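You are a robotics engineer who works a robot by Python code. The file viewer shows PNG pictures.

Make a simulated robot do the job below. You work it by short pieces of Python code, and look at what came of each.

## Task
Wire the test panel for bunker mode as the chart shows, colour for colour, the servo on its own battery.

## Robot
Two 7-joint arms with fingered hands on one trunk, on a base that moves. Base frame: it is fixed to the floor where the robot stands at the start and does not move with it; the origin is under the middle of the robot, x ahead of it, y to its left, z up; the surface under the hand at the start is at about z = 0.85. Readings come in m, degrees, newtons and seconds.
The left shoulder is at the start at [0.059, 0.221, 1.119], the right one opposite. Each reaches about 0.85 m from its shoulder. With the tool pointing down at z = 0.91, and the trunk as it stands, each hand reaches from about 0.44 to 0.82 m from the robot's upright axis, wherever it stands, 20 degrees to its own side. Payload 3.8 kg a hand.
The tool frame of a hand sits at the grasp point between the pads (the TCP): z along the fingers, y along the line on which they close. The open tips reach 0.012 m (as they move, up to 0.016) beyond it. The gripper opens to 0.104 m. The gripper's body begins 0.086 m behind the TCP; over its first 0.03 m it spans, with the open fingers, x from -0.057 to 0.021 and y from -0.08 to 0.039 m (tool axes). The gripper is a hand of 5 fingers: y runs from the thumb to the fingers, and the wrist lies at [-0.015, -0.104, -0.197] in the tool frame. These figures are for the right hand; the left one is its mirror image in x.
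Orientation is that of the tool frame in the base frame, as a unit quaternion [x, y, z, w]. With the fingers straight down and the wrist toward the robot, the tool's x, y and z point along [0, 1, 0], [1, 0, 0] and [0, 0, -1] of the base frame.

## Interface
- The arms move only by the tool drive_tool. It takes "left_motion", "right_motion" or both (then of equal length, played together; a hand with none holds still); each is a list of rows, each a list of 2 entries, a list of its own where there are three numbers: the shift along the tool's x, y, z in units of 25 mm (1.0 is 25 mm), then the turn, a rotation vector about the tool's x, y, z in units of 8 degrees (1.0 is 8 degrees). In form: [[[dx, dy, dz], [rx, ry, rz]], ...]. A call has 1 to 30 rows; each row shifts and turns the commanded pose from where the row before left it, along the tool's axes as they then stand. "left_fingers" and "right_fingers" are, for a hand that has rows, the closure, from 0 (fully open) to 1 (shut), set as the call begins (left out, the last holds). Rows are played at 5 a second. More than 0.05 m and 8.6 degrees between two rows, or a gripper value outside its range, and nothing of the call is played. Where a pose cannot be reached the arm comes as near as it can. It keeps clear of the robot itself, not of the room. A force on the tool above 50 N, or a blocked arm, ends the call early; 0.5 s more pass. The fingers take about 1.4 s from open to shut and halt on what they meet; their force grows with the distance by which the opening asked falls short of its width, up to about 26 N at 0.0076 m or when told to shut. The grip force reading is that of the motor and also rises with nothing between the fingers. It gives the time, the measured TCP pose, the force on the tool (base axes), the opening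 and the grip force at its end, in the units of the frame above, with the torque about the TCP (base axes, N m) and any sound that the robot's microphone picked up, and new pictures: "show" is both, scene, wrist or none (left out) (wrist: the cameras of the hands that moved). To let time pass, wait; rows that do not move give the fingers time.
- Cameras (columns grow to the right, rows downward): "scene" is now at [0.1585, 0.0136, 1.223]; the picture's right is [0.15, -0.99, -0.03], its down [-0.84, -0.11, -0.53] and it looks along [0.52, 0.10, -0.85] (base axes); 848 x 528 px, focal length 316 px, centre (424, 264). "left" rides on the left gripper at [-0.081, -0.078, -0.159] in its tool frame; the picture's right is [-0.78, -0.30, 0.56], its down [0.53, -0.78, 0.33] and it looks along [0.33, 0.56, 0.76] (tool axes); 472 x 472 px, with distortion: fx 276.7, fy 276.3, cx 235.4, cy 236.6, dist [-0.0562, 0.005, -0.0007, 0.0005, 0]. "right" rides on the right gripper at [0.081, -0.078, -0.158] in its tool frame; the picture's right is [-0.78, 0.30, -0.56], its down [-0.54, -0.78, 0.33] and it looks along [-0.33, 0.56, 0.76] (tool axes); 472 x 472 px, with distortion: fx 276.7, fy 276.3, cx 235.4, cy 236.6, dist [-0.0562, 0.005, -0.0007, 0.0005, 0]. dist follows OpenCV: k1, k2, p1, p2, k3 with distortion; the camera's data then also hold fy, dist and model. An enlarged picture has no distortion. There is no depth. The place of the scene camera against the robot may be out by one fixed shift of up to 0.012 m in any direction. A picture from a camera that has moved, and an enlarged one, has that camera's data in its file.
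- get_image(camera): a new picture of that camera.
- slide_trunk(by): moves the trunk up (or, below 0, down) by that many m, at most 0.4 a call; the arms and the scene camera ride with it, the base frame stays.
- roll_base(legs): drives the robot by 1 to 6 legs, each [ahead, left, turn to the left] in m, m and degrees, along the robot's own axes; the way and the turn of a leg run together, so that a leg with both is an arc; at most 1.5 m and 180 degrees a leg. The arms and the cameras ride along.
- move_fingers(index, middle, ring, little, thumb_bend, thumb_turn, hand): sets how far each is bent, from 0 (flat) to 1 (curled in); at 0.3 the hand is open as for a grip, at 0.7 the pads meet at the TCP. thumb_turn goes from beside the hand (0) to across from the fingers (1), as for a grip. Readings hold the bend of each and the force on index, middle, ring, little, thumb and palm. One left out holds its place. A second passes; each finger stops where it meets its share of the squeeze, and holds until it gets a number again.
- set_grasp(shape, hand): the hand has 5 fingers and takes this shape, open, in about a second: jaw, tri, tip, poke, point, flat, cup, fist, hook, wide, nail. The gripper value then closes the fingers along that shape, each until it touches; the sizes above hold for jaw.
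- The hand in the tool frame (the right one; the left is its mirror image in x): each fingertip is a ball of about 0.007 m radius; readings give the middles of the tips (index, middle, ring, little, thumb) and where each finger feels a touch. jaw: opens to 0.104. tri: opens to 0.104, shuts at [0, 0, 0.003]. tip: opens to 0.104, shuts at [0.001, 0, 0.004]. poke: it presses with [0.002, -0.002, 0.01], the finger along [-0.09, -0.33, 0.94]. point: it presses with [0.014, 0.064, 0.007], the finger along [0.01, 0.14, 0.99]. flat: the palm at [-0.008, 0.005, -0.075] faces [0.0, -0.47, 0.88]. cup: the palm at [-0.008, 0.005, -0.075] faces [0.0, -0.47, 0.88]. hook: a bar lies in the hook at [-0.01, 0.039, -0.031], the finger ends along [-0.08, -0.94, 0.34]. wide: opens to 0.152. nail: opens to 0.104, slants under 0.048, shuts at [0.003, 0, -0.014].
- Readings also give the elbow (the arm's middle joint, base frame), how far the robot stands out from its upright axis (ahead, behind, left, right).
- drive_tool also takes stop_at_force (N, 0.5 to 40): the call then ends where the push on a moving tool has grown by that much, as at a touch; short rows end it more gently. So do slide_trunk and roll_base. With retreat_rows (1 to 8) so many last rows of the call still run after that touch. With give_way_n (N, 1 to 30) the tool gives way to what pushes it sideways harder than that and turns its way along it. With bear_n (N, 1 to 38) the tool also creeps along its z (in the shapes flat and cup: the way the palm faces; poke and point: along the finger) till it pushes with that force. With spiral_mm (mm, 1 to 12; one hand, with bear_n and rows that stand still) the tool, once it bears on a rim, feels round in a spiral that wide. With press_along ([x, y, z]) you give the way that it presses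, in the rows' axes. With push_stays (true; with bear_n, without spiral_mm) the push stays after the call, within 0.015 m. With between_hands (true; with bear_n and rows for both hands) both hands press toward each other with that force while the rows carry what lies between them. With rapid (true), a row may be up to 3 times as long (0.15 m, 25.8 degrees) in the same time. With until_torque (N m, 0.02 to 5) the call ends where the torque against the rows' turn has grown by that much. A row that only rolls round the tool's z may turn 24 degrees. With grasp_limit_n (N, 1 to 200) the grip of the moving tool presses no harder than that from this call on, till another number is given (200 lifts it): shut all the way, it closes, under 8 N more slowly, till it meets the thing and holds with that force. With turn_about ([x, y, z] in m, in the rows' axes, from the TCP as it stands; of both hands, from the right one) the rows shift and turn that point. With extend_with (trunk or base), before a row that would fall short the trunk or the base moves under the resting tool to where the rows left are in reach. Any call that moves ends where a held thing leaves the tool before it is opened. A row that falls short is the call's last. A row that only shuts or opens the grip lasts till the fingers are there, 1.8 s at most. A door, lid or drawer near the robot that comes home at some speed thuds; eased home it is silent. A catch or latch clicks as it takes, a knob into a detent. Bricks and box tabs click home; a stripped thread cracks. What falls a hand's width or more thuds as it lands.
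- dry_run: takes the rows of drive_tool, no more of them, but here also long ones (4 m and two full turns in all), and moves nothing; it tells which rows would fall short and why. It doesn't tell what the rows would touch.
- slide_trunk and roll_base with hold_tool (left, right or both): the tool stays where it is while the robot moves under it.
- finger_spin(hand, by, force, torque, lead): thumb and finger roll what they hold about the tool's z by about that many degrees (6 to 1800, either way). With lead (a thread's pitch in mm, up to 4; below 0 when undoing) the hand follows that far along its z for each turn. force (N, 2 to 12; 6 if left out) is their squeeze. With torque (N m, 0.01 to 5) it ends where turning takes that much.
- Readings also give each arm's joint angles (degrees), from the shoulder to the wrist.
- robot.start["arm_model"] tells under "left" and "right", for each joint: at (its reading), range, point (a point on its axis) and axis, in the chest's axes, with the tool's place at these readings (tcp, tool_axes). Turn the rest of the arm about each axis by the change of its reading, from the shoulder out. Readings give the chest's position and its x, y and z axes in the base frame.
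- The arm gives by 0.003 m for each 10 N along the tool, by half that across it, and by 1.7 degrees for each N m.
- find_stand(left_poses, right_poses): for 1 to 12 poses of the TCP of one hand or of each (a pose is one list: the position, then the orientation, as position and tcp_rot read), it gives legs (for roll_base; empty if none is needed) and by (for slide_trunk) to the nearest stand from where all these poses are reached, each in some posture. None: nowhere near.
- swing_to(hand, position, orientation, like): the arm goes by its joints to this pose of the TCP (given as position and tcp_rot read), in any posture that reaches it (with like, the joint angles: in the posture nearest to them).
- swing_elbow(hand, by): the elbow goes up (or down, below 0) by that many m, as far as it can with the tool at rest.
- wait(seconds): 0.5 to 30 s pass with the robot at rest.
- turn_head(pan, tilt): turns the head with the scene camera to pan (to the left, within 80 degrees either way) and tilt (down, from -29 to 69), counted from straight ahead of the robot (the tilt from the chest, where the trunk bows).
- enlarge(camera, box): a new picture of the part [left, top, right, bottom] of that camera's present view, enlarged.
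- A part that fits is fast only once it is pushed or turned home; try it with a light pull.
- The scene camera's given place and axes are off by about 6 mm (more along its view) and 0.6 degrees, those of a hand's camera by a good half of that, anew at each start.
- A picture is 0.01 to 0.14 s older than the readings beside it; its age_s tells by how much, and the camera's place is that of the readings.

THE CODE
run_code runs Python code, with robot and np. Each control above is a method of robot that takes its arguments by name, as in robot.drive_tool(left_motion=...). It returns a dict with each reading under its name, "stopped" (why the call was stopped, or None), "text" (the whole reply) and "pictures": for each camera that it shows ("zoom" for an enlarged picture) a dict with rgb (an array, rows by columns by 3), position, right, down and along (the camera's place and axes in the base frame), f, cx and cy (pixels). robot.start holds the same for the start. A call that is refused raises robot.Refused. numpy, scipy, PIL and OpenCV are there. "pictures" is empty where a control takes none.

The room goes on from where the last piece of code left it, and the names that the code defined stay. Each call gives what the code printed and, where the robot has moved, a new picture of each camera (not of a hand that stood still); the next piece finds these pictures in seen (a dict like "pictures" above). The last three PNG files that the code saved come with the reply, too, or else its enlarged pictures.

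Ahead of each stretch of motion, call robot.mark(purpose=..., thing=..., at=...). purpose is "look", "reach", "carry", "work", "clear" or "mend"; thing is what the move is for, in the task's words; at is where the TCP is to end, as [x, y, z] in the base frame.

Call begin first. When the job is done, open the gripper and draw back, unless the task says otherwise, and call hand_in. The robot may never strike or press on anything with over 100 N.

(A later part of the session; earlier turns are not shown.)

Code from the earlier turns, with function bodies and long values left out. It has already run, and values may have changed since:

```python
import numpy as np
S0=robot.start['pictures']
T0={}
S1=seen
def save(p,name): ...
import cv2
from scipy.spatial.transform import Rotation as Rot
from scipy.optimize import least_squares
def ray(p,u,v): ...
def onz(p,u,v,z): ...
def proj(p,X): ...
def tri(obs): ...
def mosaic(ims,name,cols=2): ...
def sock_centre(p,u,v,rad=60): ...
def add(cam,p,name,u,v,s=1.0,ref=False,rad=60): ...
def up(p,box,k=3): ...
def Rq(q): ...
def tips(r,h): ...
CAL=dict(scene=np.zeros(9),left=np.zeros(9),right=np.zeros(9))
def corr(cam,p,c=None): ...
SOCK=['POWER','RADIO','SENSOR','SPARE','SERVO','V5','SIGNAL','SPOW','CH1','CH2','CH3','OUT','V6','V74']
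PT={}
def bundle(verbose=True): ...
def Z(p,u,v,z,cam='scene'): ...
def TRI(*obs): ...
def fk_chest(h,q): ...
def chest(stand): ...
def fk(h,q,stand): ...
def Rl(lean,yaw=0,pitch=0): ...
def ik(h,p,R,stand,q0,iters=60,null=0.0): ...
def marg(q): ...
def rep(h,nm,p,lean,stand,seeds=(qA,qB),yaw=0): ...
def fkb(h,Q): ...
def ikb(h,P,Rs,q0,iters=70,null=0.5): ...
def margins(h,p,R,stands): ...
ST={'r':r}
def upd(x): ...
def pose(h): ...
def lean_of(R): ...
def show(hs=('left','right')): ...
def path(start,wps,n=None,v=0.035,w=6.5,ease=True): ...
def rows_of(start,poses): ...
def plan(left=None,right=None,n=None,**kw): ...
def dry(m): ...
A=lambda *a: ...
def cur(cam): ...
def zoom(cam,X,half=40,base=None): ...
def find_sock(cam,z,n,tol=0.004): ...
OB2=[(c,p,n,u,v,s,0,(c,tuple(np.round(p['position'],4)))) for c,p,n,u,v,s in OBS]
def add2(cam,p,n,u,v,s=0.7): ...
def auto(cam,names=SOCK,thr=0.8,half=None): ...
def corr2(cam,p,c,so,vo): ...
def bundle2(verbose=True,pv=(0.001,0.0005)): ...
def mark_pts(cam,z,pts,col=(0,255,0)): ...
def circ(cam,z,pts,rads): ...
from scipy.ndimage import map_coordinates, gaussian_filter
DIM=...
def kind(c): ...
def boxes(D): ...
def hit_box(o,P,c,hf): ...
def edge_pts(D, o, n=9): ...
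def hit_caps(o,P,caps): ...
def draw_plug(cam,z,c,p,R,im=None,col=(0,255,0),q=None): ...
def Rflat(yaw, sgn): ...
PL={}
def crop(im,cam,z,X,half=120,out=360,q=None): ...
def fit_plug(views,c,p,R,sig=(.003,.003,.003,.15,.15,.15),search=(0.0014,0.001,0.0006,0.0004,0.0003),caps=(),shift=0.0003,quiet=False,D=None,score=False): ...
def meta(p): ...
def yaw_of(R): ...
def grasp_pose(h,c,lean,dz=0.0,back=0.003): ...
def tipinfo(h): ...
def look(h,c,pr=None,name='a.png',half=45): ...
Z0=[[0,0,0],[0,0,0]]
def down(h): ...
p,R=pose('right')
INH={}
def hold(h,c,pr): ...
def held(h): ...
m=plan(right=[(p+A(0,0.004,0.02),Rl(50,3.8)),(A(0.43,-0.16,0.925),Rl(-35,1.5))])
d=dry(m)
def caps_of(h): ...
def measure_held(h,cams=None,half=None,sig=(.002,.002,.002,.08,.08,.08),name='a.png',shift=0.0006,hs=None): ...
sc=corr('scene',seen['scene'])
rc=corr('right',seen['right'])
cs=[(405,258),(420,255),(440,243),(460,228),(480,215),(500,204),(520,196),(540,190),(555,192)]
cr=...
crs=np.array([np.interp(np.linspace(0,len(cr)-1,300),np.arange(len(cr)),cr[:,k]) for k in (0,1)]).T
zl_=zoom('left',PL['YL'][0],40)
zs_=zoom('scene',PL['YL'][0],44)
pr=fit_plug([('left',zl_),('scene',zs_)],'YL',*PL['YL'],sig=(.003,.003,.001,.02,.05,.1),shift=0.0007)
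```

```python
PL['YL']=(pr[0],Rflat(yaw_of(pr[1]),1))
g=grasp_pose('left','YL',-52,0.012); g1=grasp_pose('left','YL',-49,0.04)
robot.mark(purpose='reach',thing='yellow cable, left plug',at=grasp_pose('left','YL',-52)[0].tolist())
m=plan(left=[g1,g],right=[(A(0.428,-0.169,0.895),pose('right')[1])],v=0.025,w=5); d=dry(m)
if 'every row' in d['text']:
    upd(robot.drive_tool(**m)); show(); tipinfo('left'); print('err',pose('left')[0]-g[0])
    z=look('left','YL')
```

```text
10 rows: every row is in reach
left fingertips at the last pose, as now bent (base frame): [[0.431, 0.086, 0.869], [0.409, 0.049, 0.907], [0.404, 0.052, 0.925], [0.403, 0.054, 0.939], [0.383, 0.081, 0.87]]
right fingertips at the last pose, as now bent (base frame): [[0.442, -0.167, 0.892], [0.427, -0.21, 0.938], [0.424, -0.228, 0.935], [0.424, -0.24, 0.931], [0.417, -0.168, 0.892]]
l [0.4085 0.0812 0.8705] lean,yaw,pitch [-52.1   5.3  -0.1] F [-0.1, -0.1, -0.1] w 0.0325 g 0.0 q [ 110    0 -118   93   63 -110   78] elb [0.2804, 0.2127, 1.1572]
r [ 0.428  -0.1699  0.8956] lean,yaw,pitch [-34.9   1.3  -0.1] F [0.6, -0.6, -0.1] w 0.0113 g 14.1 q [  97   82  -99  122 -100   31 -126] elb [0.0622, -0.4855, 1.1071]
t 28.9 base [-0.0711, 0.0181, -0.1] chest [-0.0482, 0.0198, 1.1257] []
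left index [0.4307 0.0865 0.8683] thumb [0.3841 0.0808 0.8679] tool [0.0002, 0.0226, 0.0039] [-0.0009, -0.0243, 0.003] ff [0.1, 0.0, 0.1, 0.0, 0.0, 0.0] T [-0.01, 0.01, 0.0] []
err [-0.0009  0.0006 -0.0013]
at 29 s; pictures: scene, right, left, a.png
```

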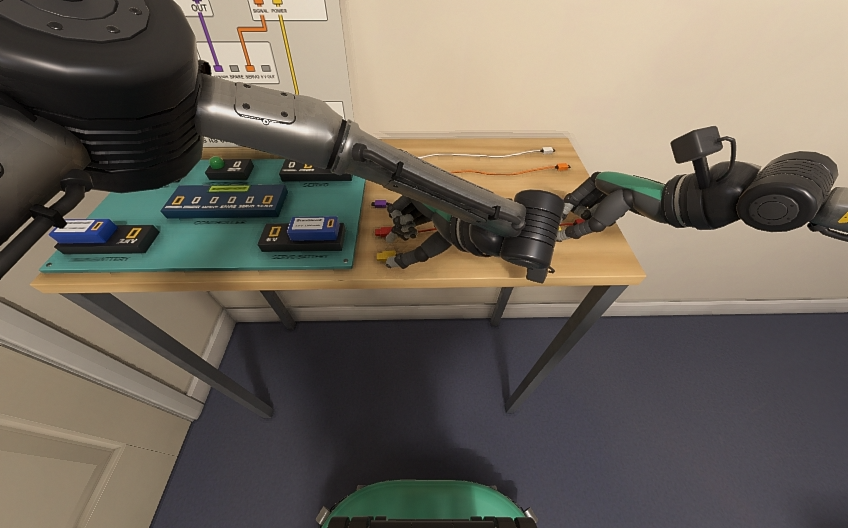

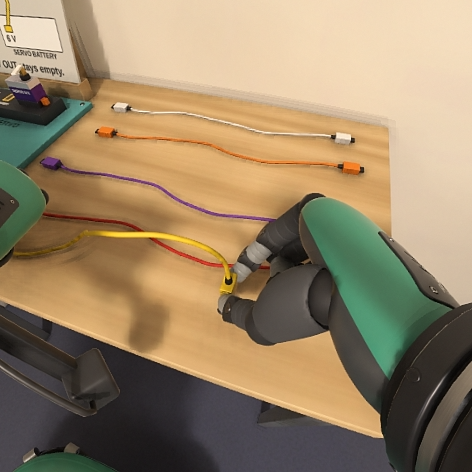

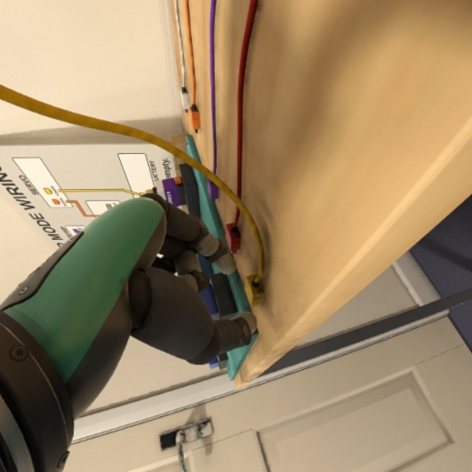

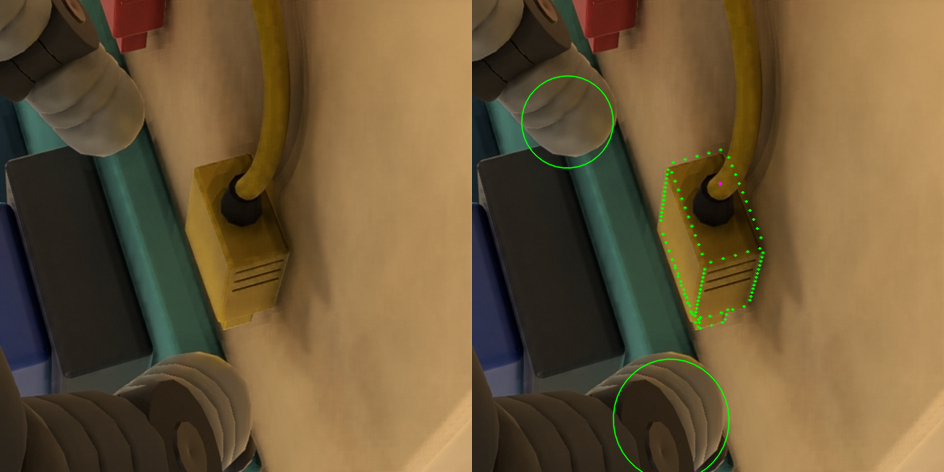

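```python
def touch_and_pinch(h,c,lean,force=14,back=0.003):
    p,R=pose(h); rows=rows_of((p,R),[grasp_pose(h,c,lean,dz,back) for dz in (0.005,0.002,0.0005,-0.001,-0.0025)])
    upd(robot.drive_tool(**{h+'_motion':rows},stop_at_force=2.5)); e=pose(h)[0]-grasp_pose(h,c,lean,0,back)[0]; print('err',e); tipinfo(h)
    if e[2]>0.0025: print('too high, not closing'); return False
    upd(robot.drive_tool(**{h+'_motion':[Z0]*4,h+'_fingers':1.0},grasp_limit_n=force,bear_n=2,press_along=down(h))); show([h]); tipinfo(h)
    t=tips(ST['r'],h); mid=(t[0]+t[4])/2; p,R=PL[c]; hold(h,c,(p+R[:,1]*((mid-p)@R[:,1])+A(0,0,0.0005),R)); return True
touch_and_pinch('left','YL',-52)
z=look('left','YL',held('left'))
```

```text
STOPPED: stopped in row 5 (left hand): the force on the tool changed by as much as was asked; the commanded pose now lies on the row's line, as far along as the tool got
err [ 0.0016 -0.001  -0.0002]
left index [0.4332 0.0849 0.8573] thumb [0.3866 0.0791 0.8571] tool [0.0002, 0.0226, 0.0039] [-0.0009, -0.0243, 0.003] ff [0.0, 0.1, 0.1, 0.0, 0.5, 0.0] T [0.03, -0.01, 0.02] [('left_touch', [None, None, None, None, [-0.0028, -0.0274, 0.0137]])]
l [0.4107 0.0801 0.8599] lean,yaw,pitch [-52.1   5.3  -0.1] F [1.3, 0.7, 2.6] w 0.009 g 11.2 q [ 109   -1 -119   92   62 -110   78] elb [0.2845, 0.2112, 1.1492]
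t 32.7 base [-0.0712, 0.0181, -0.1] chest [-0.0483, 0.0198, 1.1257] []
left index [0.4219 0.0839 0.8564] thumb [0.3964 0.0812 0.8585] tool [-0.0011, 0.0115, 0.0043] [0.0004, -0.0141, 0.0027] ff [10.4, 0.0, 0.0, 0.0, 8.2, 0.0] T [0.05, -0.06, -0.03] [('left_touch', [[-0.0008, 0.0098, 0.0059], None, None, None, [-0.0002, -0.0083, 0.0029]])]
at 33 s; pictures: scene, left, a.png
```

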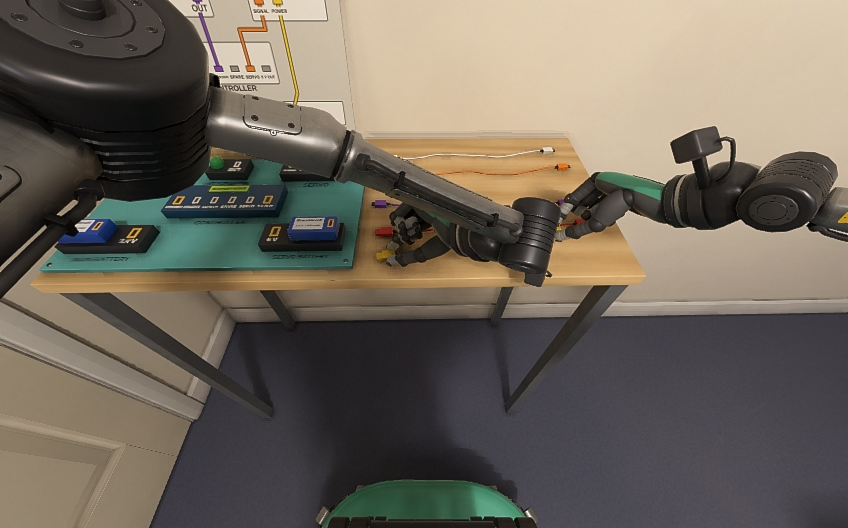

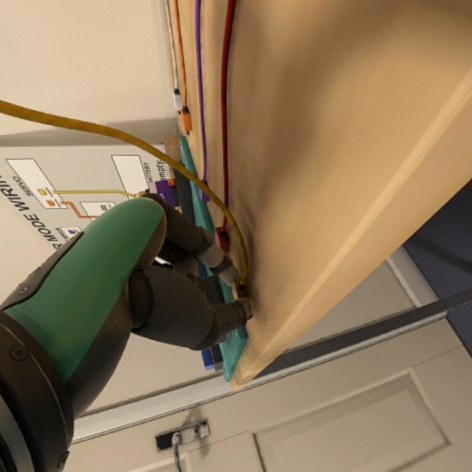

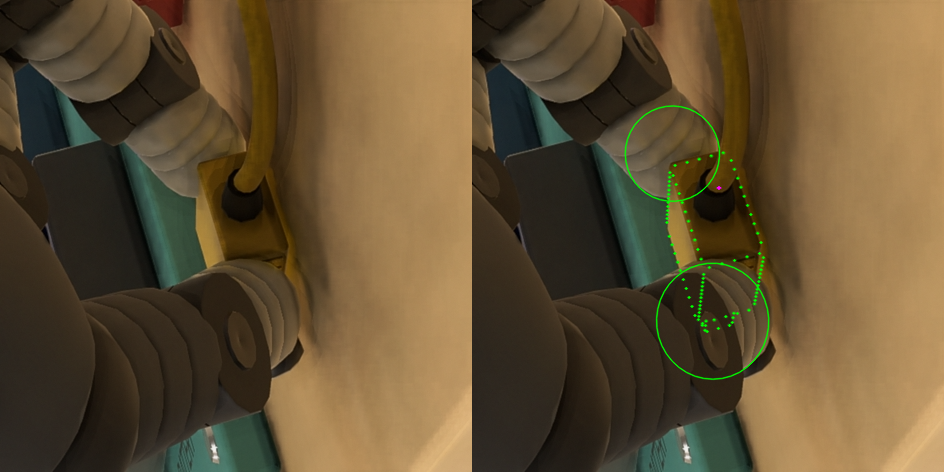

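```python
print('chart top',TRI(('scene',S1['scene'],437,110),('left',S0['left'],188,33)))
for n in SOCK: print(n,PT[n],end='; ')
p,R=pose('left'); pr_,Rr=pose('right')
S=PT['SPOW']
robot.mark(purpose='carry',thing='yellow cable to servo POWER',at=(S+A(-0.004,0.018,0.05)).tolist())
m=plan(left=[(p+A(0.003,0,0.025),Rl(-48,5)),(A(0.50,0.19,0.965),Rl(8,3)),(S+A(-0.004,0.018,0.05),Rl(38,1.5))],
       right=[(pr_+A(0,0.005,0.02),Rr),(A(0.45,-0.02,0.96),Rr),(A(0.49,0.10,0.96),Rr)],n=22); d=dry(m)
def seps(m):
    out={}
    for h in ('left','right'):
        p,R=pose(h); L=[]
        for s,t in m.get(h+'_motion',[Z0]*len(list(m.values())[0])):
            p=p+R@(np.array(s)*.025); R=R@Rot.from_rotvec(np.radians(np.array(t)*8)).as_matrix()
            L.append(p+R@(INH[h][1]-INH[h][2][:,0]*0.016) if h in INH else p)
        out[h]=np.array(L)
    return np.round(np.linalg.norm(out['left']-out['right'],axis=1),3)
print(seps(m))
```

```text
chart top (array([0.7364, 0.1674, 1.1732]), [0.0010716877080131245, 0.0010716877080128443])
POWER [0.5105 0.4499 0.876 ]; RADIO [0.5112 0.4198 0.876 ]; SENSOR [0.5119 0.3896 0.876 ]; SPARE [0.5126 0.3595 0.876 ]; SERVO [0.5133 0.3294 0.8761]; V5 [0.5139 0.2993 0.8761]; SIGNAL [0.6145 0.2846 0.8761]; SPOW [0.6152 0.2526 0.8761]; CH1 [0.608  0.5726 0.8761]; CH2 [0.6087 0.5425 0.8761]; CH3 [0.6093 0.5124 0.876 ]; OUT [0.6162 0.3891 0.8761]; V6 [0.4385 0.2644 0.8761]; V74 [0.4335 0.4811 0.876 ]; 22 rows: every row is in reach
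left fingertips at the last pose, as now bent (base frame): [[0.622, 0.268, 0.923], [0.606, 0.313, 0.965], [0.602, 0.33, 0.96], [0.601, 0.342, 0.957], [0.596, 0.269, 0.923]]
right fingertips at the last pose, as now bent (base frame): [[0.504, 0.103, 0.957], [0.489, 0.059, 1.003], [0.486, 0.042, 1.0], [0.487, 0.03, 0.996], [0.479, 0.102, 0.957]]
[0.24  0.235 0.23  0.224 0.217 0.21  0.203 0.196 0.19  0.185 0.181 0.178 0.176 0.175 0.173 0.173 0.175 0.179 0.185 0.192 0.199 0.202]
at 33 s; pictures: scene
```

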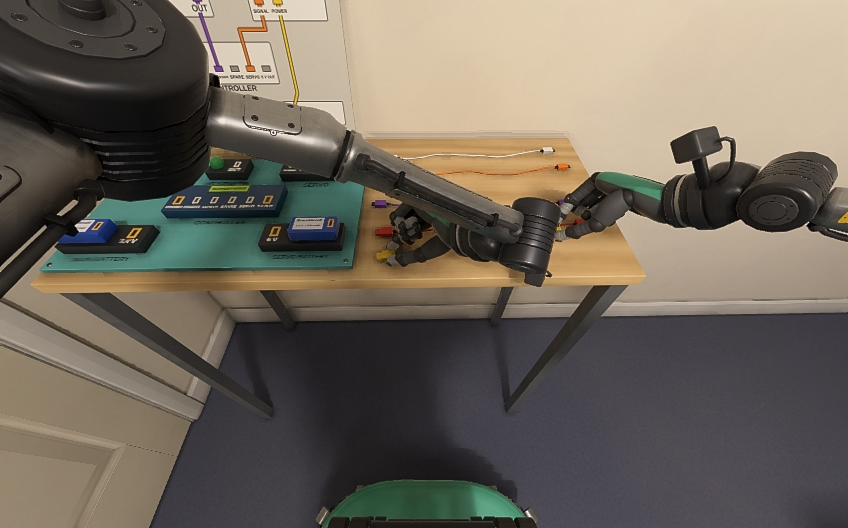

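```python
upd(robot.drive_tool(**m)); show(); tipinfo('left')
vs=measure_held('left',['left','scene','right'])
```

```text
l [0.6092 0.2712 0.9217] lean,yaw,pitch [38.   1.4  0.1] F [0.2, -0.3, 0.7] w 0.01 g 6.5 q [ 92  55 -87  72 114 -40  18] elb [0.1793, 0.4656, 1.0954]
r [0.4894 0.1011 0.9602] lean,yaw,pitch [-34.9   1.3  -0.1] F [-0.6, 0.3, 1.2] w 0.0113 g 13.8 q [ 101   32  -92  103 -123   49  -85] elb [0.2577, -0.3288, 1.1224]
t 37.8 base [-0.0712, 0.0181, -0.1] chest [-0.0489, 0.0199, 1.1267] []
left index [0.6208 0.268  0.919 ] thumb [0.5951 0.2695 0.9194] tool [-0.0011, 0.0115, 0.0043] [0.0004, -0.0141, 0.0027] ff [6.7, 0.0, 0.0, 0.1, 6.6, 0.1] T [0.02, -0.03, -0.04] [('left_touch', [[-0.0016, 0.0082, 0.0039], None, None, None, [0.0001, -0.0078, 0.0034]])]
YL fit moved [ 0.6 -0.3  0.1] [ 1.1  0.5 -1.6] shifts [-0.2 -0.3  1.8  0.5 -1.7 -0.6] cost 18/238 score 127
plug [0.6086 0.2652 0.9155] axis [-0.011   0.0186 -0.9998] wide [-0.9999  0.0045  0.0111] nose [0.6084 0.2656 0.8965] in tool [-0.0009 -0.0007  0.0086]
at 38 s; pictures: scene, right, left, a.png
```

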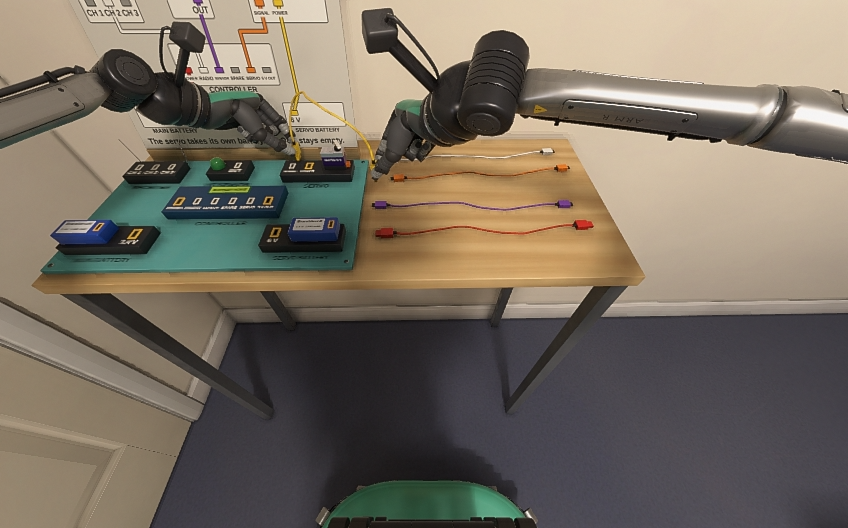

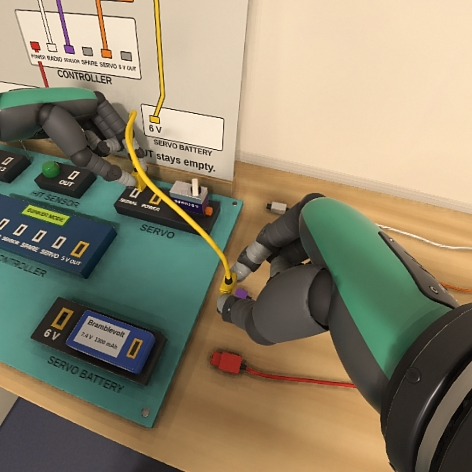

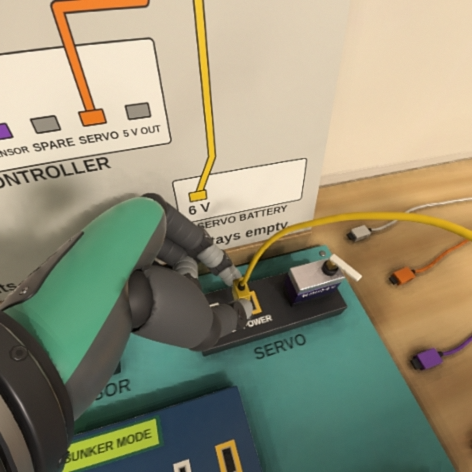

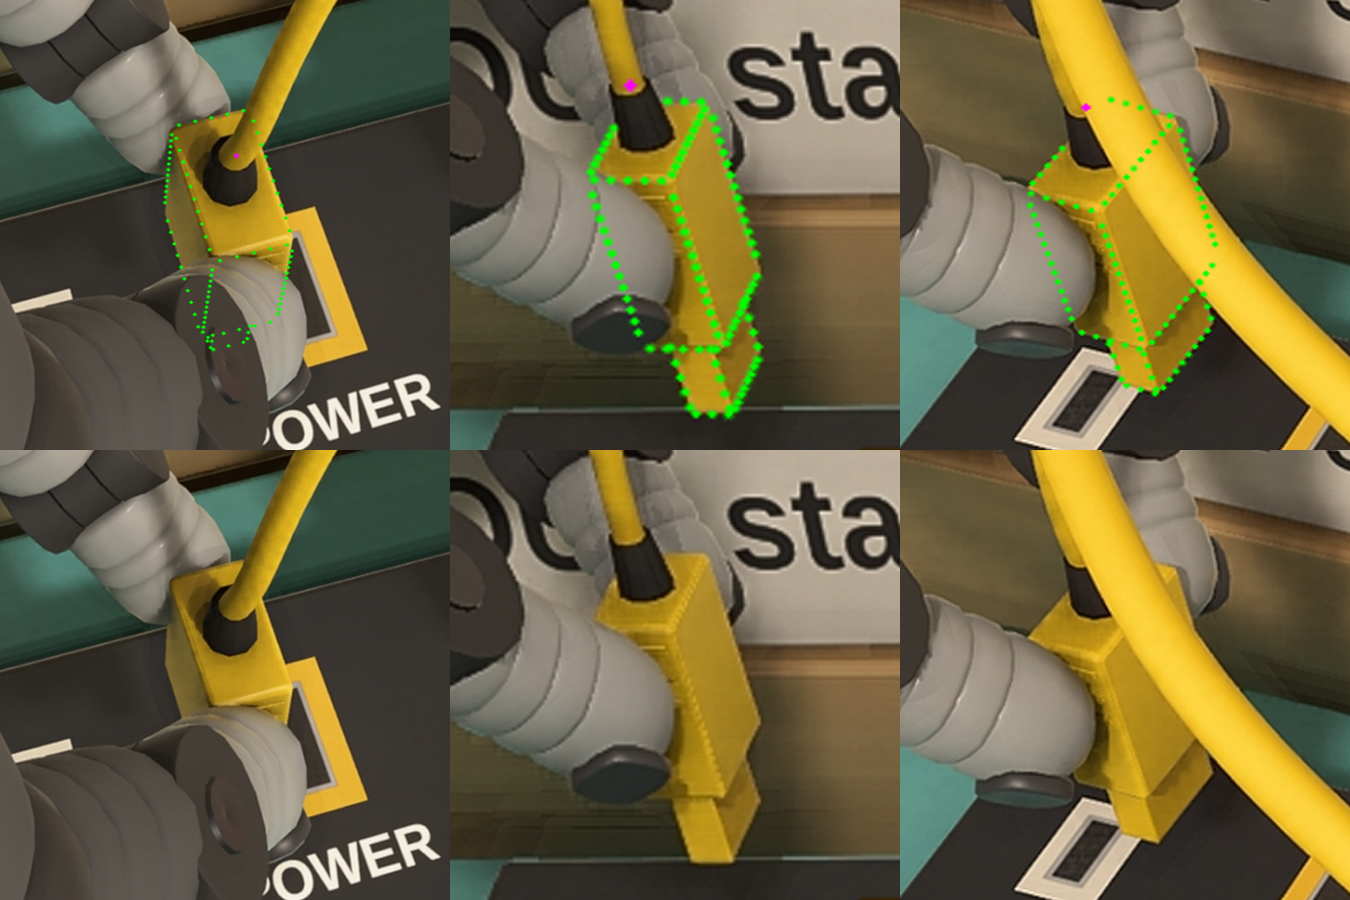

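```python
n0=len(OB2)
auto('scene'); auto('right'); auto('left'); bundle2()
def register(cam,target,names=None,thr=0.8):
    base=cur(cam); H,W=base['rgb'].shape[:2]; qb=corr(cam,base); obs=[]; zs=[]
    names=names or sorted(SOCK,key=lambda n:np.linalg.norm(PT[n]-PT[target]))
    for n in names:
        X=PT[n]
        if (X-qb['position'])@qb['along']<0.05: continue
        u,v=proj(qb,X)[0]
        if not(8<u<W-8 and 8<v<H-8): continue
        z=None
        for zz in zs:
            uu=proj(corr(cam,zz),[X+[dx,dy,0] for dx in(-.014,.014) for dy in (-.012,.012)])
            if (uu>0).all() and (uu[:,0]<W).all() and (uu[:,1]<H).all(): z=zz
        if z is None: z=zoom(cam,X,H//12,base); zs.append(z)
        f=find_sock(cam,z,n)
        if f and f[1]>thr and np.linalg.norm(f[2])<0.0062: obs.append((z,n,f[0]))
        if len(obs)>=6: break
    def res(vo):
        out=[vo/A(*[.002]*3,*[.001]*3)]
        for z,n,uv in obs:
            q=corr2(cam,z,CAL[cam],np.zeros(3),vo); sc=q['f']/((PT[n]-q['position'])@q['along'])
            out.append((proj(q,PT[n])[0]-uv)/sc/(0.00012+0.001*np.linalg.norm(PT[n]-PT[target])))
        return np.concatenate(out)
    s=least_squares(res,np.zeros(6),x_scale=1e-3,loss='soft_l1',f_scale=2)
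    print(' reg',cam,[o[1] for o in obs],np.round(s.x*([57.3]*3+[1000]*3),2),'cost %.1f'%s.cost)
    return s.x,len(obs)
def reg_view(cam,z,vo):
    q=corr2(cam,z,CAL[cam],np.zeros(3),vo); q['fixed']=True; return q
def measure_rel(h,target,cams,name='a.png',sig=(.002,.002,.002,.05,.05,.05),shift=0.00025):
    c=INH[h][0]; pr=held(h); vs=[]
    for cam in cams:
        vo,n=register(cam,target)
        if n==0 and cam!=h: continue
        z=zoom(cam,(pr[0]+PT[target])/2,44 if cam=='scene' else 42); vs.append((cam,reg_view(cam,z,vo)))
    p,R=fit_plug(vs,c,*pr,sig=sig,caps=caps_of(h),shift=shift,search=(.0018,.0012,.0008,.0005,.0003)); sh=ST['shifts']
    hold(h,c,(p,R)); ims=[];ims2=[]; D=DIM[kind(c)]; nose=p+R[:,0]*(D['L']/2+D['Ln'])
    for k,(cam,q) in enumerate(vs):
        sc=q['f']/((p-q['position'])@q['along']); im=draw_plug(cam,q,c,p,R,q=q)
        ex=A(np.cos(.0235),np.sin(.0235),0); ey=np.cross([0,0,1],ex); ia,ib=(0.0069,0.0031) if kind(c)=='big' else (0.0048,0.0019)
        cv2.polylines(im,[np.round(proj(q,[PT[target]+a*ia*ex+b*ib*ey for a,b in((1,1),(1,-1),(-1,-1),(-1,1))])*16).astype(np.int32)],True,(0,200,255),1,cv2.LINE_AA,4)
        X=(p+PT[target])/2; ims.append(crop(im,cam,q,X,sc*0.028,450,q)); ims2.append(crop(q['rgb'],cam,q,X,sc*0.028,450,q))
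    mosaic(ims+ims2,name,len(ims))
    print('axis',R[:,0],'wide',R[:,1],'nose-socket mm',np.round((nose-PT[target])*1000,1),'in tool',INH[h][1])
    return vs
vs=measure_rel('left','SPOW',['left','scene','right'])
```

```text
scene {'POWER': (0.91, [0.4, -0.3]), 'RADIO': (0.94, [0.4, -0.3]), 'SENSOR': (0.94, [0.4, -0.3]), 'SPARE': (0.94, [0.4, -0.3]), 'SERVO': (0.94, [0.4, -0.3]), 'V5': (0.9, [0.4, -0.3]), 'SIGNAL': (0.94, [0.4, -0.4]), 'SPOW': (0.89, [0.4, -0.3]), 'CH1': (0.93, [0.4, -0.3]), 'CH2': (0.93, [0.3, -0.3]), 'CH3': (0.93, [0.4, -0.4]), 'OUT': (0.94, [0.4, -0.3]), 'V6': (0.89, [0.4, -0.3]), 'V74': (0.9, [0.4, -0.2])}
right {'SENSOR': (0.93, [-0.3, 4.7]), 'SPARE': (0.93, [-0.3, 4.5]), 'SERVO': (0.93, [-0.4, 4.3]), 'V5': (0.9, [-0.3, 4.2]), 'SIGNAL': (0.81, [0.2, 3.9]), 'CH3': (0.91, [0.2, 5.4]), 'OUT': (0.94, [0.2, 4.7]), 'V6': (0.9, [-0.7, 4.1])}
left {}
scene [ 0.35  0.12 -0.23] [-3.6  6.3 -8.3  4.9  8.6 -2.1]
left [-0.04 -0.2   0.03] [ 2.7 -3.8 -5.6  0.  -0.   0. ]
right [-0.02 -0.53 -0.34] [-0.4 -3.1 -6.8  0.  -0.  -0. ]
cost 30 of 428 stands {0: [0.0, 0.0, 0.0], 1: [-0.22, -0.13, -0.0]} pitch 0.03010 z 0.8772535868468414
view offs max [0.07 0.05 0.02 0.35 1.08 0.57] []
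 reg left [] [0. 0. 0. 0. 0. 0.] cost 0.0
 reg scene ['SPOW', 'SIGNAL', 'V5', 'SERVO', 'OUT', 'SPARE'] [ 0.    0.    0.01  0.02 -0.06 -0.04] cost 0.1
 reg right ['SIGNAL', 'V5', 'SERVO', 'OUT', 'SPARE', 'SENSOR'] [-0.06  0.   -0.03  0.1  -1.16 -0.59] cost 1.2
YL fit moved [ 1.  0. -1.] [ 0.2 -0.3 -0.1] shifts [-0.4  0.4  0.3 -0.2  0.1 -0. ] cost 12/231 score 134
axis [-0.0055  0.0214 -0.9998] wide [-1.      0.0065  0.0056] nose-socket mm [-5.2 13.  18.2] in tool [-0.0002  0.0003  0.0094]
at 38 s; pictures: a.png
```

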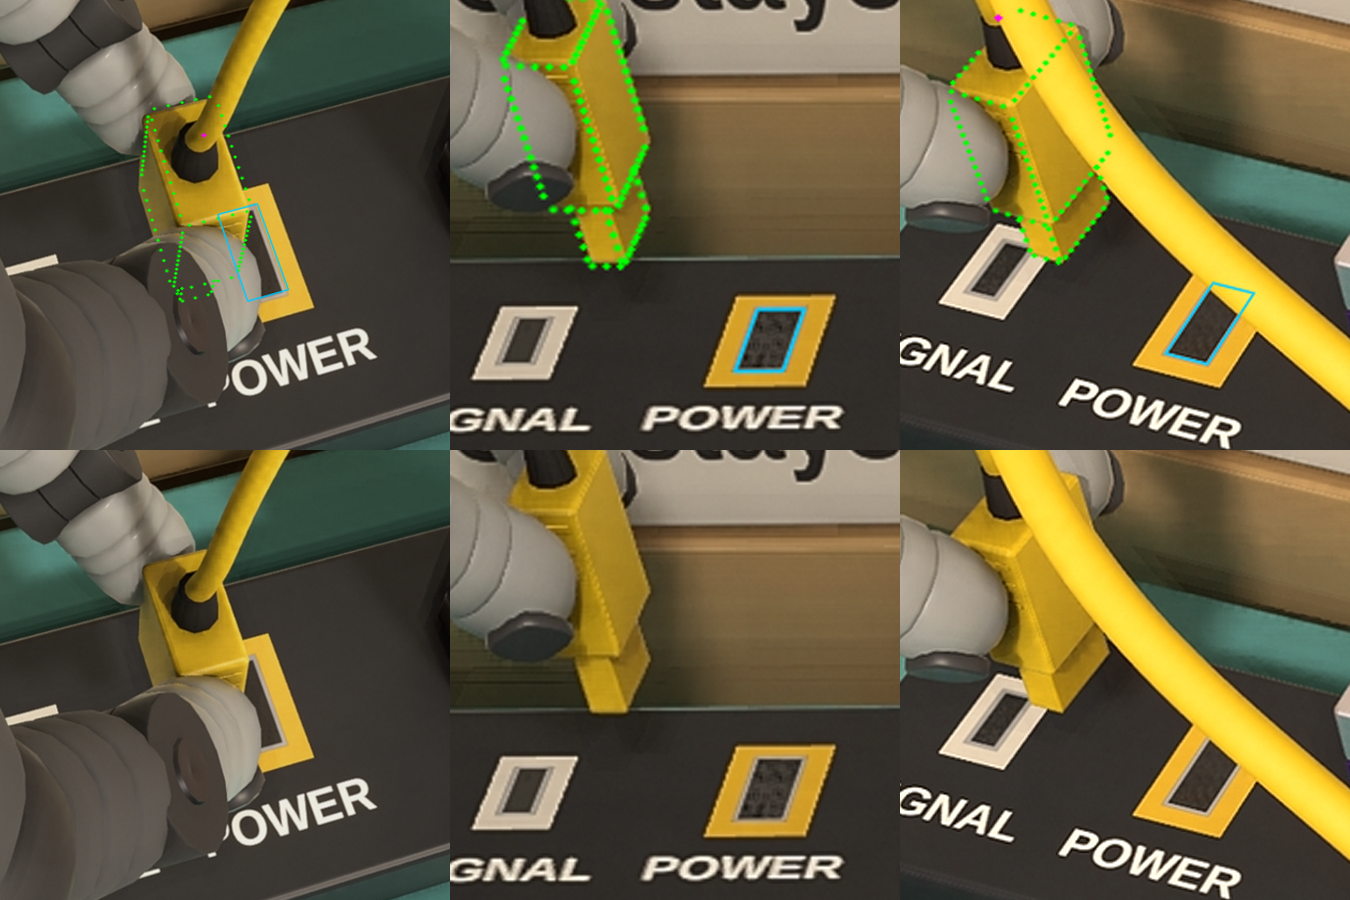

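```python
def nose_pose(h,target,dz,off=(0,0)):
    c,a,B_=INH[h]; D=DIM[kind(c)]; ex=A(np.cos(.0235),np.sin(.0235),0); w=ex*np.sign(held(h)[1][:,1]@ex); ax=A(0,0,-1)
    Rp=np.stack([ax,w,np.cross(ax,w)],1); pc=PT[target]+A(off[0],off[1],dz+D['L']/2+D['Ln']); Rt=Rp@B_.T
    return pc-Rt@a,Rt
g=nose_pose('left','SPOW',0.003); print(lean_of(g[1]))
robot.mark(purpose='carry',thing='yellow plug to servo POWER',at=g[0].tolist())
m=plan(left=[nose_pose('left','SPOW',0.009),g],v=0.006,n=6)
upd(robot.drive_tool(**m,left_fingers=1.0,grasp_limit_n=15)); show(['left']); tipinfo('left'); print('err',pose('left')[0]-g[0])
vs=measure_rel('left','SPOW',['left','scene','right'])
```

```text
[39.2  3.1 -0.1]
l [0.6142 0.2583 0.9094] lean,yaw,pitch [39.4  3.2 -0.1] F [1.2, -0.9, -0.7] w 0.0104 g 6.7 q [ 91  54 -88  72 112 -36  21] elb [0.1824, 0.4623, 1.0899]
t 39.4 base [-0.0712, 0.0181, -0.1] chest [-0.0488, 0.0199, 1.1267] []
left index [0.6259 0.2554 0.9068] thumb [0.6002 0.2561 0.907 ] tool [-0.0011, 0.0115, 0.0043] [0.0004, -0.0141, 0.0027] ff [7.5, 0.1, 0.1, 0.0, 7.4, 0.0] T [0.0, -0.03, 0.01] [('left_touch', [[-0.0014, 0.0073, 0.0038], None, None, None, [-0.0003, -0.0098, 0.0029]])]
err [ 0.0002 -0.0004  0.003 ]
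 reg left [] [0. 0. 0. 0. 0. 0.] cost 0.0
 reg scene ['SPOW', 'SIGNAL', 'V5', 'SERVO', 'OUT', 'SPARE'] [-0.    0.    0.01 -0.35 -0.24  0.23] cost 0.4
 reg right ['V5', 'SERVO', 'OUT', 'SPARE', 'SENSOR', 'V6'] [-0.06 -0.01 -0.01 -0.05 -1.33 -0.44] cost 1.3
YL fit moved [ 1.2  1.  -0.3] [-0.2 -1.4  0.2] shifts [-0.5  0.6  0.5 -0.5  0.1  0. ] cost 17/218 score 99
axis [ 0.0244 -0.0083 -0.9997] wide [-0.9993 -0.0295 -0.0242] nose-socket mm [1.9 0.4 5.8] in tool [0.0007 0.0015 0.009 ]
at 39 s; pictures: scene, left, a.png
```

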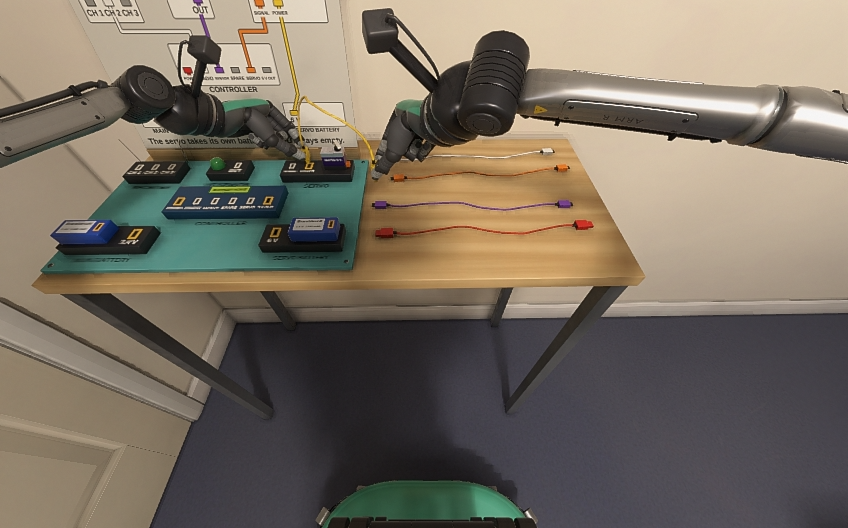

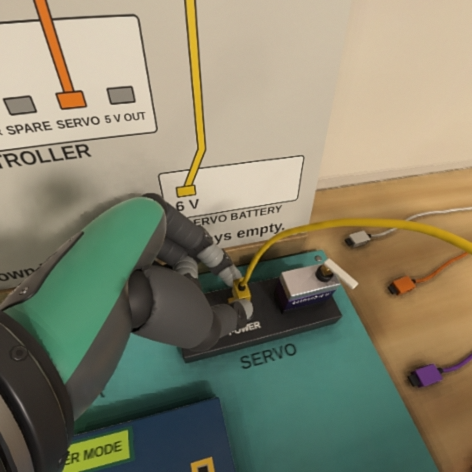

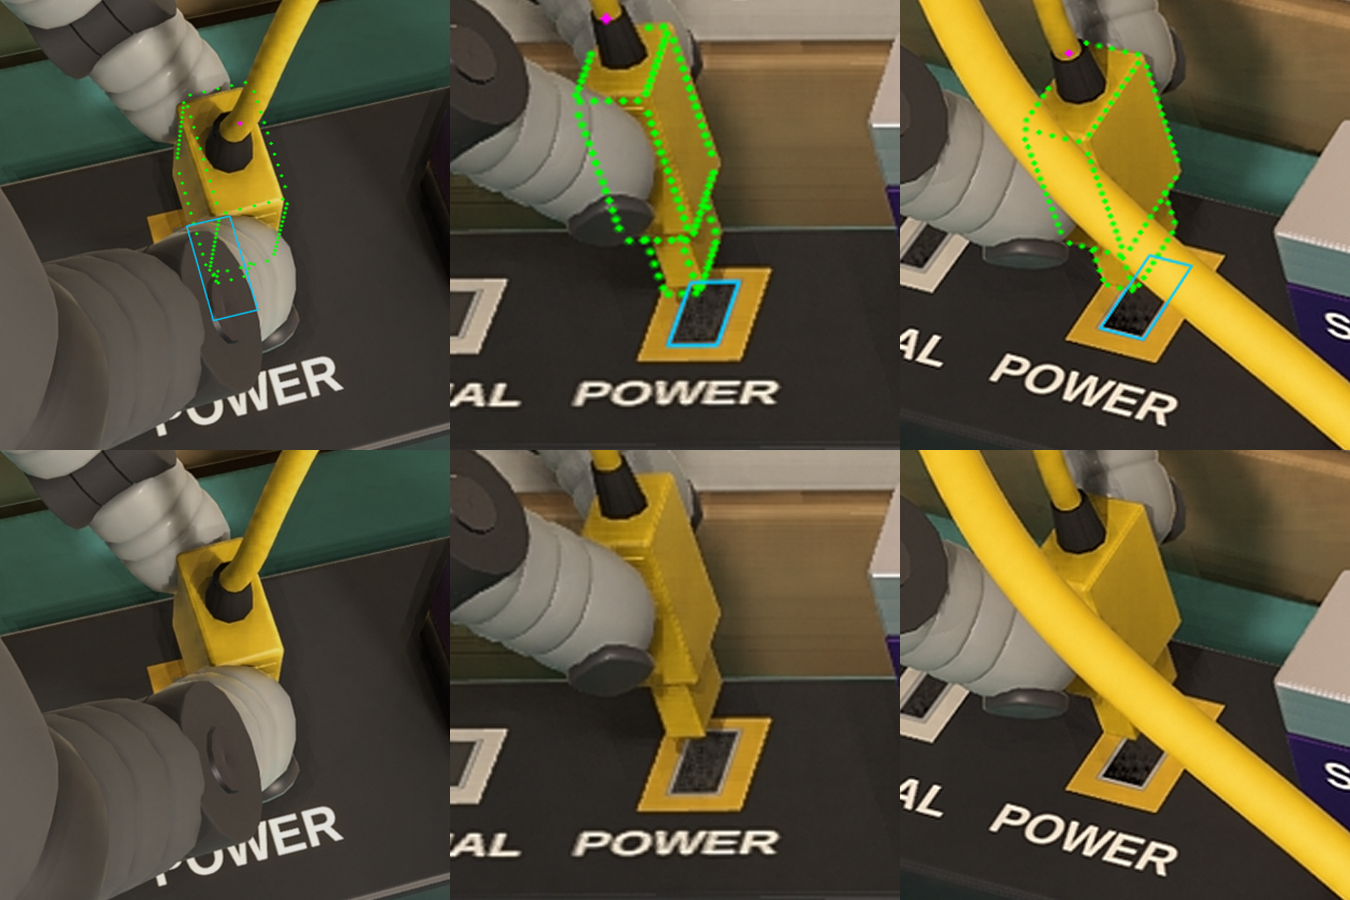

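```python
EX=A(np.cos(.0235),np.sin(.0235),0); EY=np.cross([0,0,1],EX); RES=1.25e-4
def ortho(q,X,nx=(-240,160),ny=(-400,400)):
    GX,GY=np.meshgrid(np.arange(*nx)*RES,np.arange(*ny)*RES,indexing='ij')
    uv=proj(q,(X+GX[...,None]*EX+GY[...,None]*EY).reshape(-1,3)).reshape(GX.shape+(2,)).astype(np.float32)
    H,W=q['rgb'].shape[:2]; ok=(uv[...,0]>1)&(uv[...,0]<W-2)&(uv[...,1]>1)&(uv[...,1]<H-2)
    return cv2.remap(q['rgb'],uv[...,0],uv[...,1],cv2.INTER_CUBIC),ok
def hp(im,ok):
    g=np.log(20+im[...,0]*.6+im[...,1]*.4); d=gaussian_filter(g,1.5)-gaussian_filter(g,7)
    return (d*cv2.erode(ok.astype(np.uint8),np.ones((25,25)))).astype(np.float32)
REF={}
for n,z in dict(SPOW=T0['servo'],SIGNAL=T0['servo'],V6=T0['sb'],V74=T0['mb'],OUT=T0['rec'],CH2=T0['rec'],POWER=T0['ctrl'],RADIO=T0['ctrl'],SENSOR=T0['ctrl'],SERVO=T0['ctrl']).items():
    f=find_sock('scene',z,n); im,ok=ortho(corr('scene',z),PT[n]+f[2]); 
    lo,hi=dict(SPOW=(-.018,.047),SIGNAL=(-.047,.015),V6=(-.015,.015),V74=(-.015,.015),OUT=(-.014,.014),CH2=(-.044,.044),POWER=(-.048,.015),RADIO=(-.048,.044),SENSOR=(-.048,.048),SERVO=(-.044,.048))[n]
    GX,GY=np.meshgrid(np.arange(-240,160)*RES,np.arange(-400,400)*RES,indexing='ij'); mk=(GY>lo)&(GY<hi)&(GX>-.0225)&(GX<.012)
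    REF[n]=(hp(im,ok)*mk,im,mk)
def reg_label(cam,z,n,q=None):
    q=q or corr(cam,z); im,ok=ortho(q,PT[n],(-240-48,160+48),(-448,448)); g=np.clip(hp(im,ok),-.3,.3); T=np.clip(REF[n][0],-.3,.3)
    m=cv2.matchTemplate(g,T,cv2.TM_CCORR)/(T*T).sum(); i,j=np.unravel_index(m.argmax(),m.shape)
    d=((i-48)*EX+(j-48)*EY)*RES; m2=m.copy(); m2[max(0,i-8):i+9,max(0,j-8):j+9]=0
    return d,float(m.max()),float(m2.max())
def measure_rel(h,target,cams,name='a.png',sig=(.002,.002,.002,.04,.04,.04),shift=0.00025,keep=True):
    c=INH[h][0]; pr=held(h); vs=[]
    for cam in cams:
        z=zoom(cam,(pr[0]+PT[target])/2,44 if cam=='scene' else 42); q=corr(cam,z)
        z2=zoom(cam,PT[target]-EX*0.008,44 if cam=='scene' else 60); d,s1,s2=reg_label(cam,z2,target)
        ok=s1>0.08 and s1>1.4*s2; print(' reg',cam,np.round(d[:2]*1000,2),'%.2f/%.2f'%(s1,s2),ok)
        if not ok: continue
        ax=PT[target]-q['position']; ax/=np.linalg.norm(ax); q['position']=q['position']-(d-ax*(d@ax)); q['fixed']=True; vs.append((cam,q))
    p,R=fit_plug(vs,c,*pr,sig=sig,caps=caps_of(h),shift=shift,search=(.0018,.0012,.0008,.0005,.0003)); sh=ST['shifts']
    if keep: hold(h,c,(p,R))
    ims=[];ims2=[]; D=DIM[kind(c)]; nose=p+R[:,0]*(D['L']/2+D['Ln'])
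    for k,(cam,q) in enumerate(vs):
        sc=q['f']/((p-q['position'])@q['along']); im=draw_plug(cam,q,c,p,R,q=q)
        for ia,ib in (((0.0069,0.0031),(.010,.007)) if kind(c)=='big' else ((0.0048,0.0019),(.00825,.00535))):
            cv2.polylines(im,[np.round(proj(q,[PT[target]+a*ia*EX+b*ib*EY for a,b in((1,1),(1,-1),(-1,-1),(-1,1))])*16).astype(np.int32)],True,(0,200,255),1,cv2.LINE_AA,4)
        X=(p+PT[target])/2; ims.append(crop(im,cam,q,X,sc*0.028,450,q)); ims2.append(crop(q['rgb'],cam,q,X,sc*0.028,450,q))
    mosaic(ims+ims2,name,len(ims))
    print('axis',R[:,0],'wide',R[:,1],'nose-socket mm',np.round((nose-PT[target])*1000,1),'in tool',INH[h][1])
    return vs
vs=measure_rel('left','SPOW',['left','scene','right'])
```

```text
reg left [-0.54  1.61] 0.21/0.07 True
 reg scene [0.12 0.  ] 0.99/0.33 True
 reg right [0.32 2.13] 0.80/0.27 True
YL fit moved [-0.5 -0.8  0.9] [0.  0.2 0.2] shifts [-0.1  0.   0.1 -0.1  0.   0.1] cost 6/229 score 131
axis [ 0.0205 -0.0074 -0.9998] wide [-0.9992 -0.0331 -0.0202] nose-socket mm [ 1.3 -0.4  6.6] in tool [-0.0005  0.001   0.0088]
at 39 s; pictures: a.png
```

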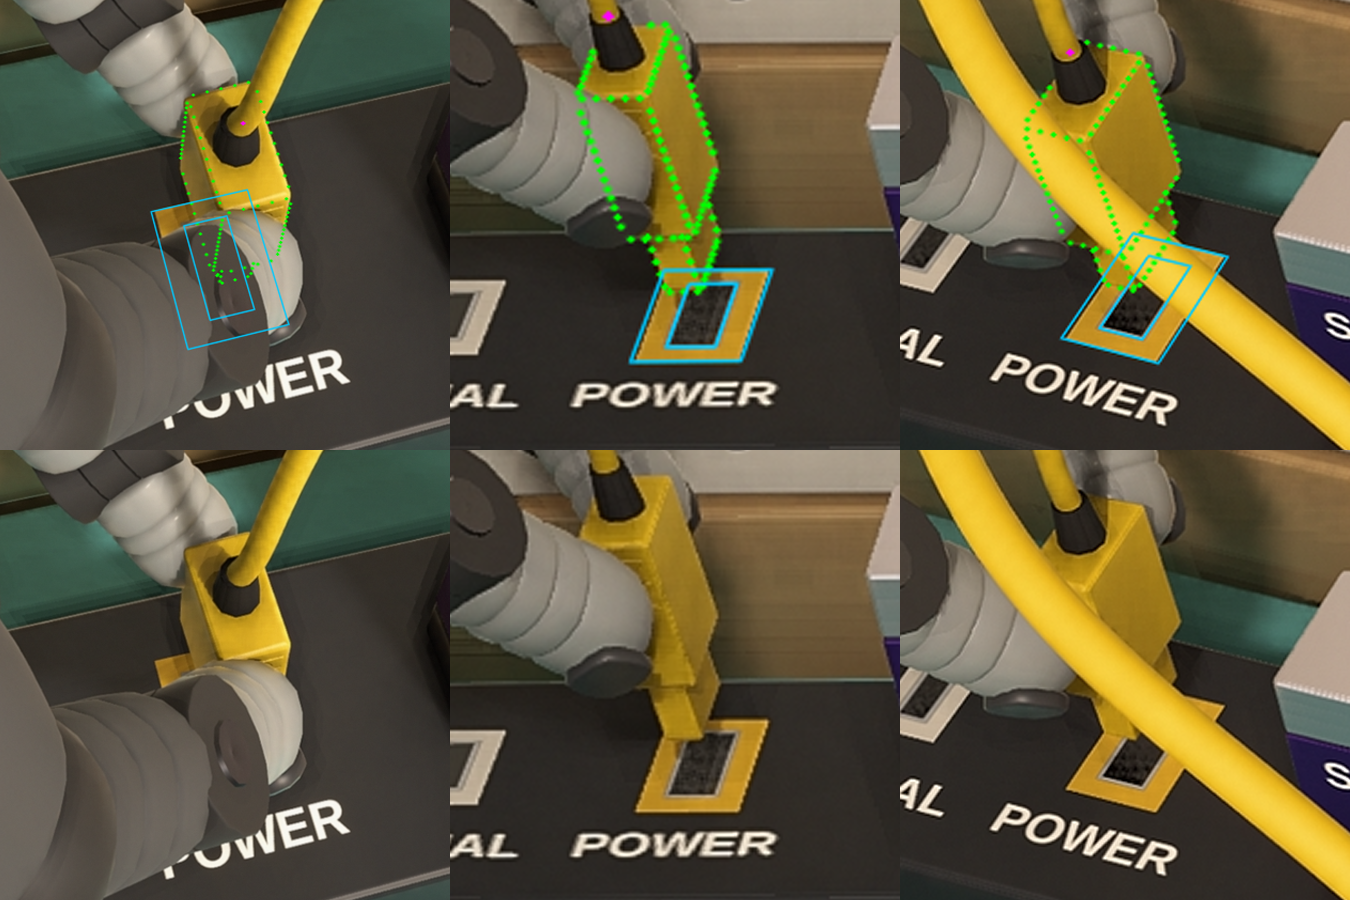

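```python
robot.mark(purpose='work',thing='yellow plug into servo POWER',at=nose_pose('left','SPOW',-0.009)[0].tolist())
rows=rows_of(pose('left'),[nose_pose('left','SPOW',dz) for dz in (0.004,0.002,0.0005,-0.001,-0.0025,-0.004)])
upd(robot.drive_tool(left_motion=rows,stop_at_force=3)); show(['left']); tipinfo('left'); print('err',pose('left')[0]-nose_pose('left','SPOW',-0.004)[0])
vs=measure_rel('left','SPOW',['left','scene','right'])
```

```text
STOPPED: stopped in row 6 (left hand): the force on the tool changed by as much as was asked; the commanded pose now lies on the row's line, as far along as the tool got
l [0.6144 0.2585 0.9006] lean,yaw,pitch [39.   2.8  1. ] F [-0.7, -0.5, 1.5] w 0.008 g 11.6 q [ 90  53 -87  70 112 -37  19] elb [0.1876, 0.4595, 1.0885]
t 41.5 base [-0.0712, 0.0181, -0.1] chest [-0.049, 0.02, 1.1266] []
left index [0.6273 0.253  0.898 ] thumb [0.6019 0.2548 0.8989] tool [-0.0033, 0.0127, 0.0057] [-0.0012, -0.0126, 0.0034] ff [11.7, 0.1, 0.0, 0.1, 11.9, 0.0] T [-0.02, 0.0, 0.01] [('left_touch', [[-0.0023, 0.0082, 0.0051], None, None, None, [-0.0011, -0.0082, 0.0032]])]
err [ 0.0009 -0.      0.0018]
 reg left [-2.05  1.95] 0.14/0.07 True
 reg scene [0.12 0.  ] 0.90/0.29 True
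 reg right [0.32 2.13] 0.67/0.18 True
YL fit moved [-0.7 -0.8  0.2] [ 2.9 -0.6 -2.4] shifts [-0.  -0.   0.  -0.   0.   0.1] cost 9/223 score 134
axis [ 0.0112  0.0497 -0.9987] wide [-0.9998  0.0156 -0.0104] nose-socket mm [ 0.5  0.1 -2. ] in tool [-0.0012  0.0003  0.0092]
at 42 s; pictures: scene, left, a.png
```

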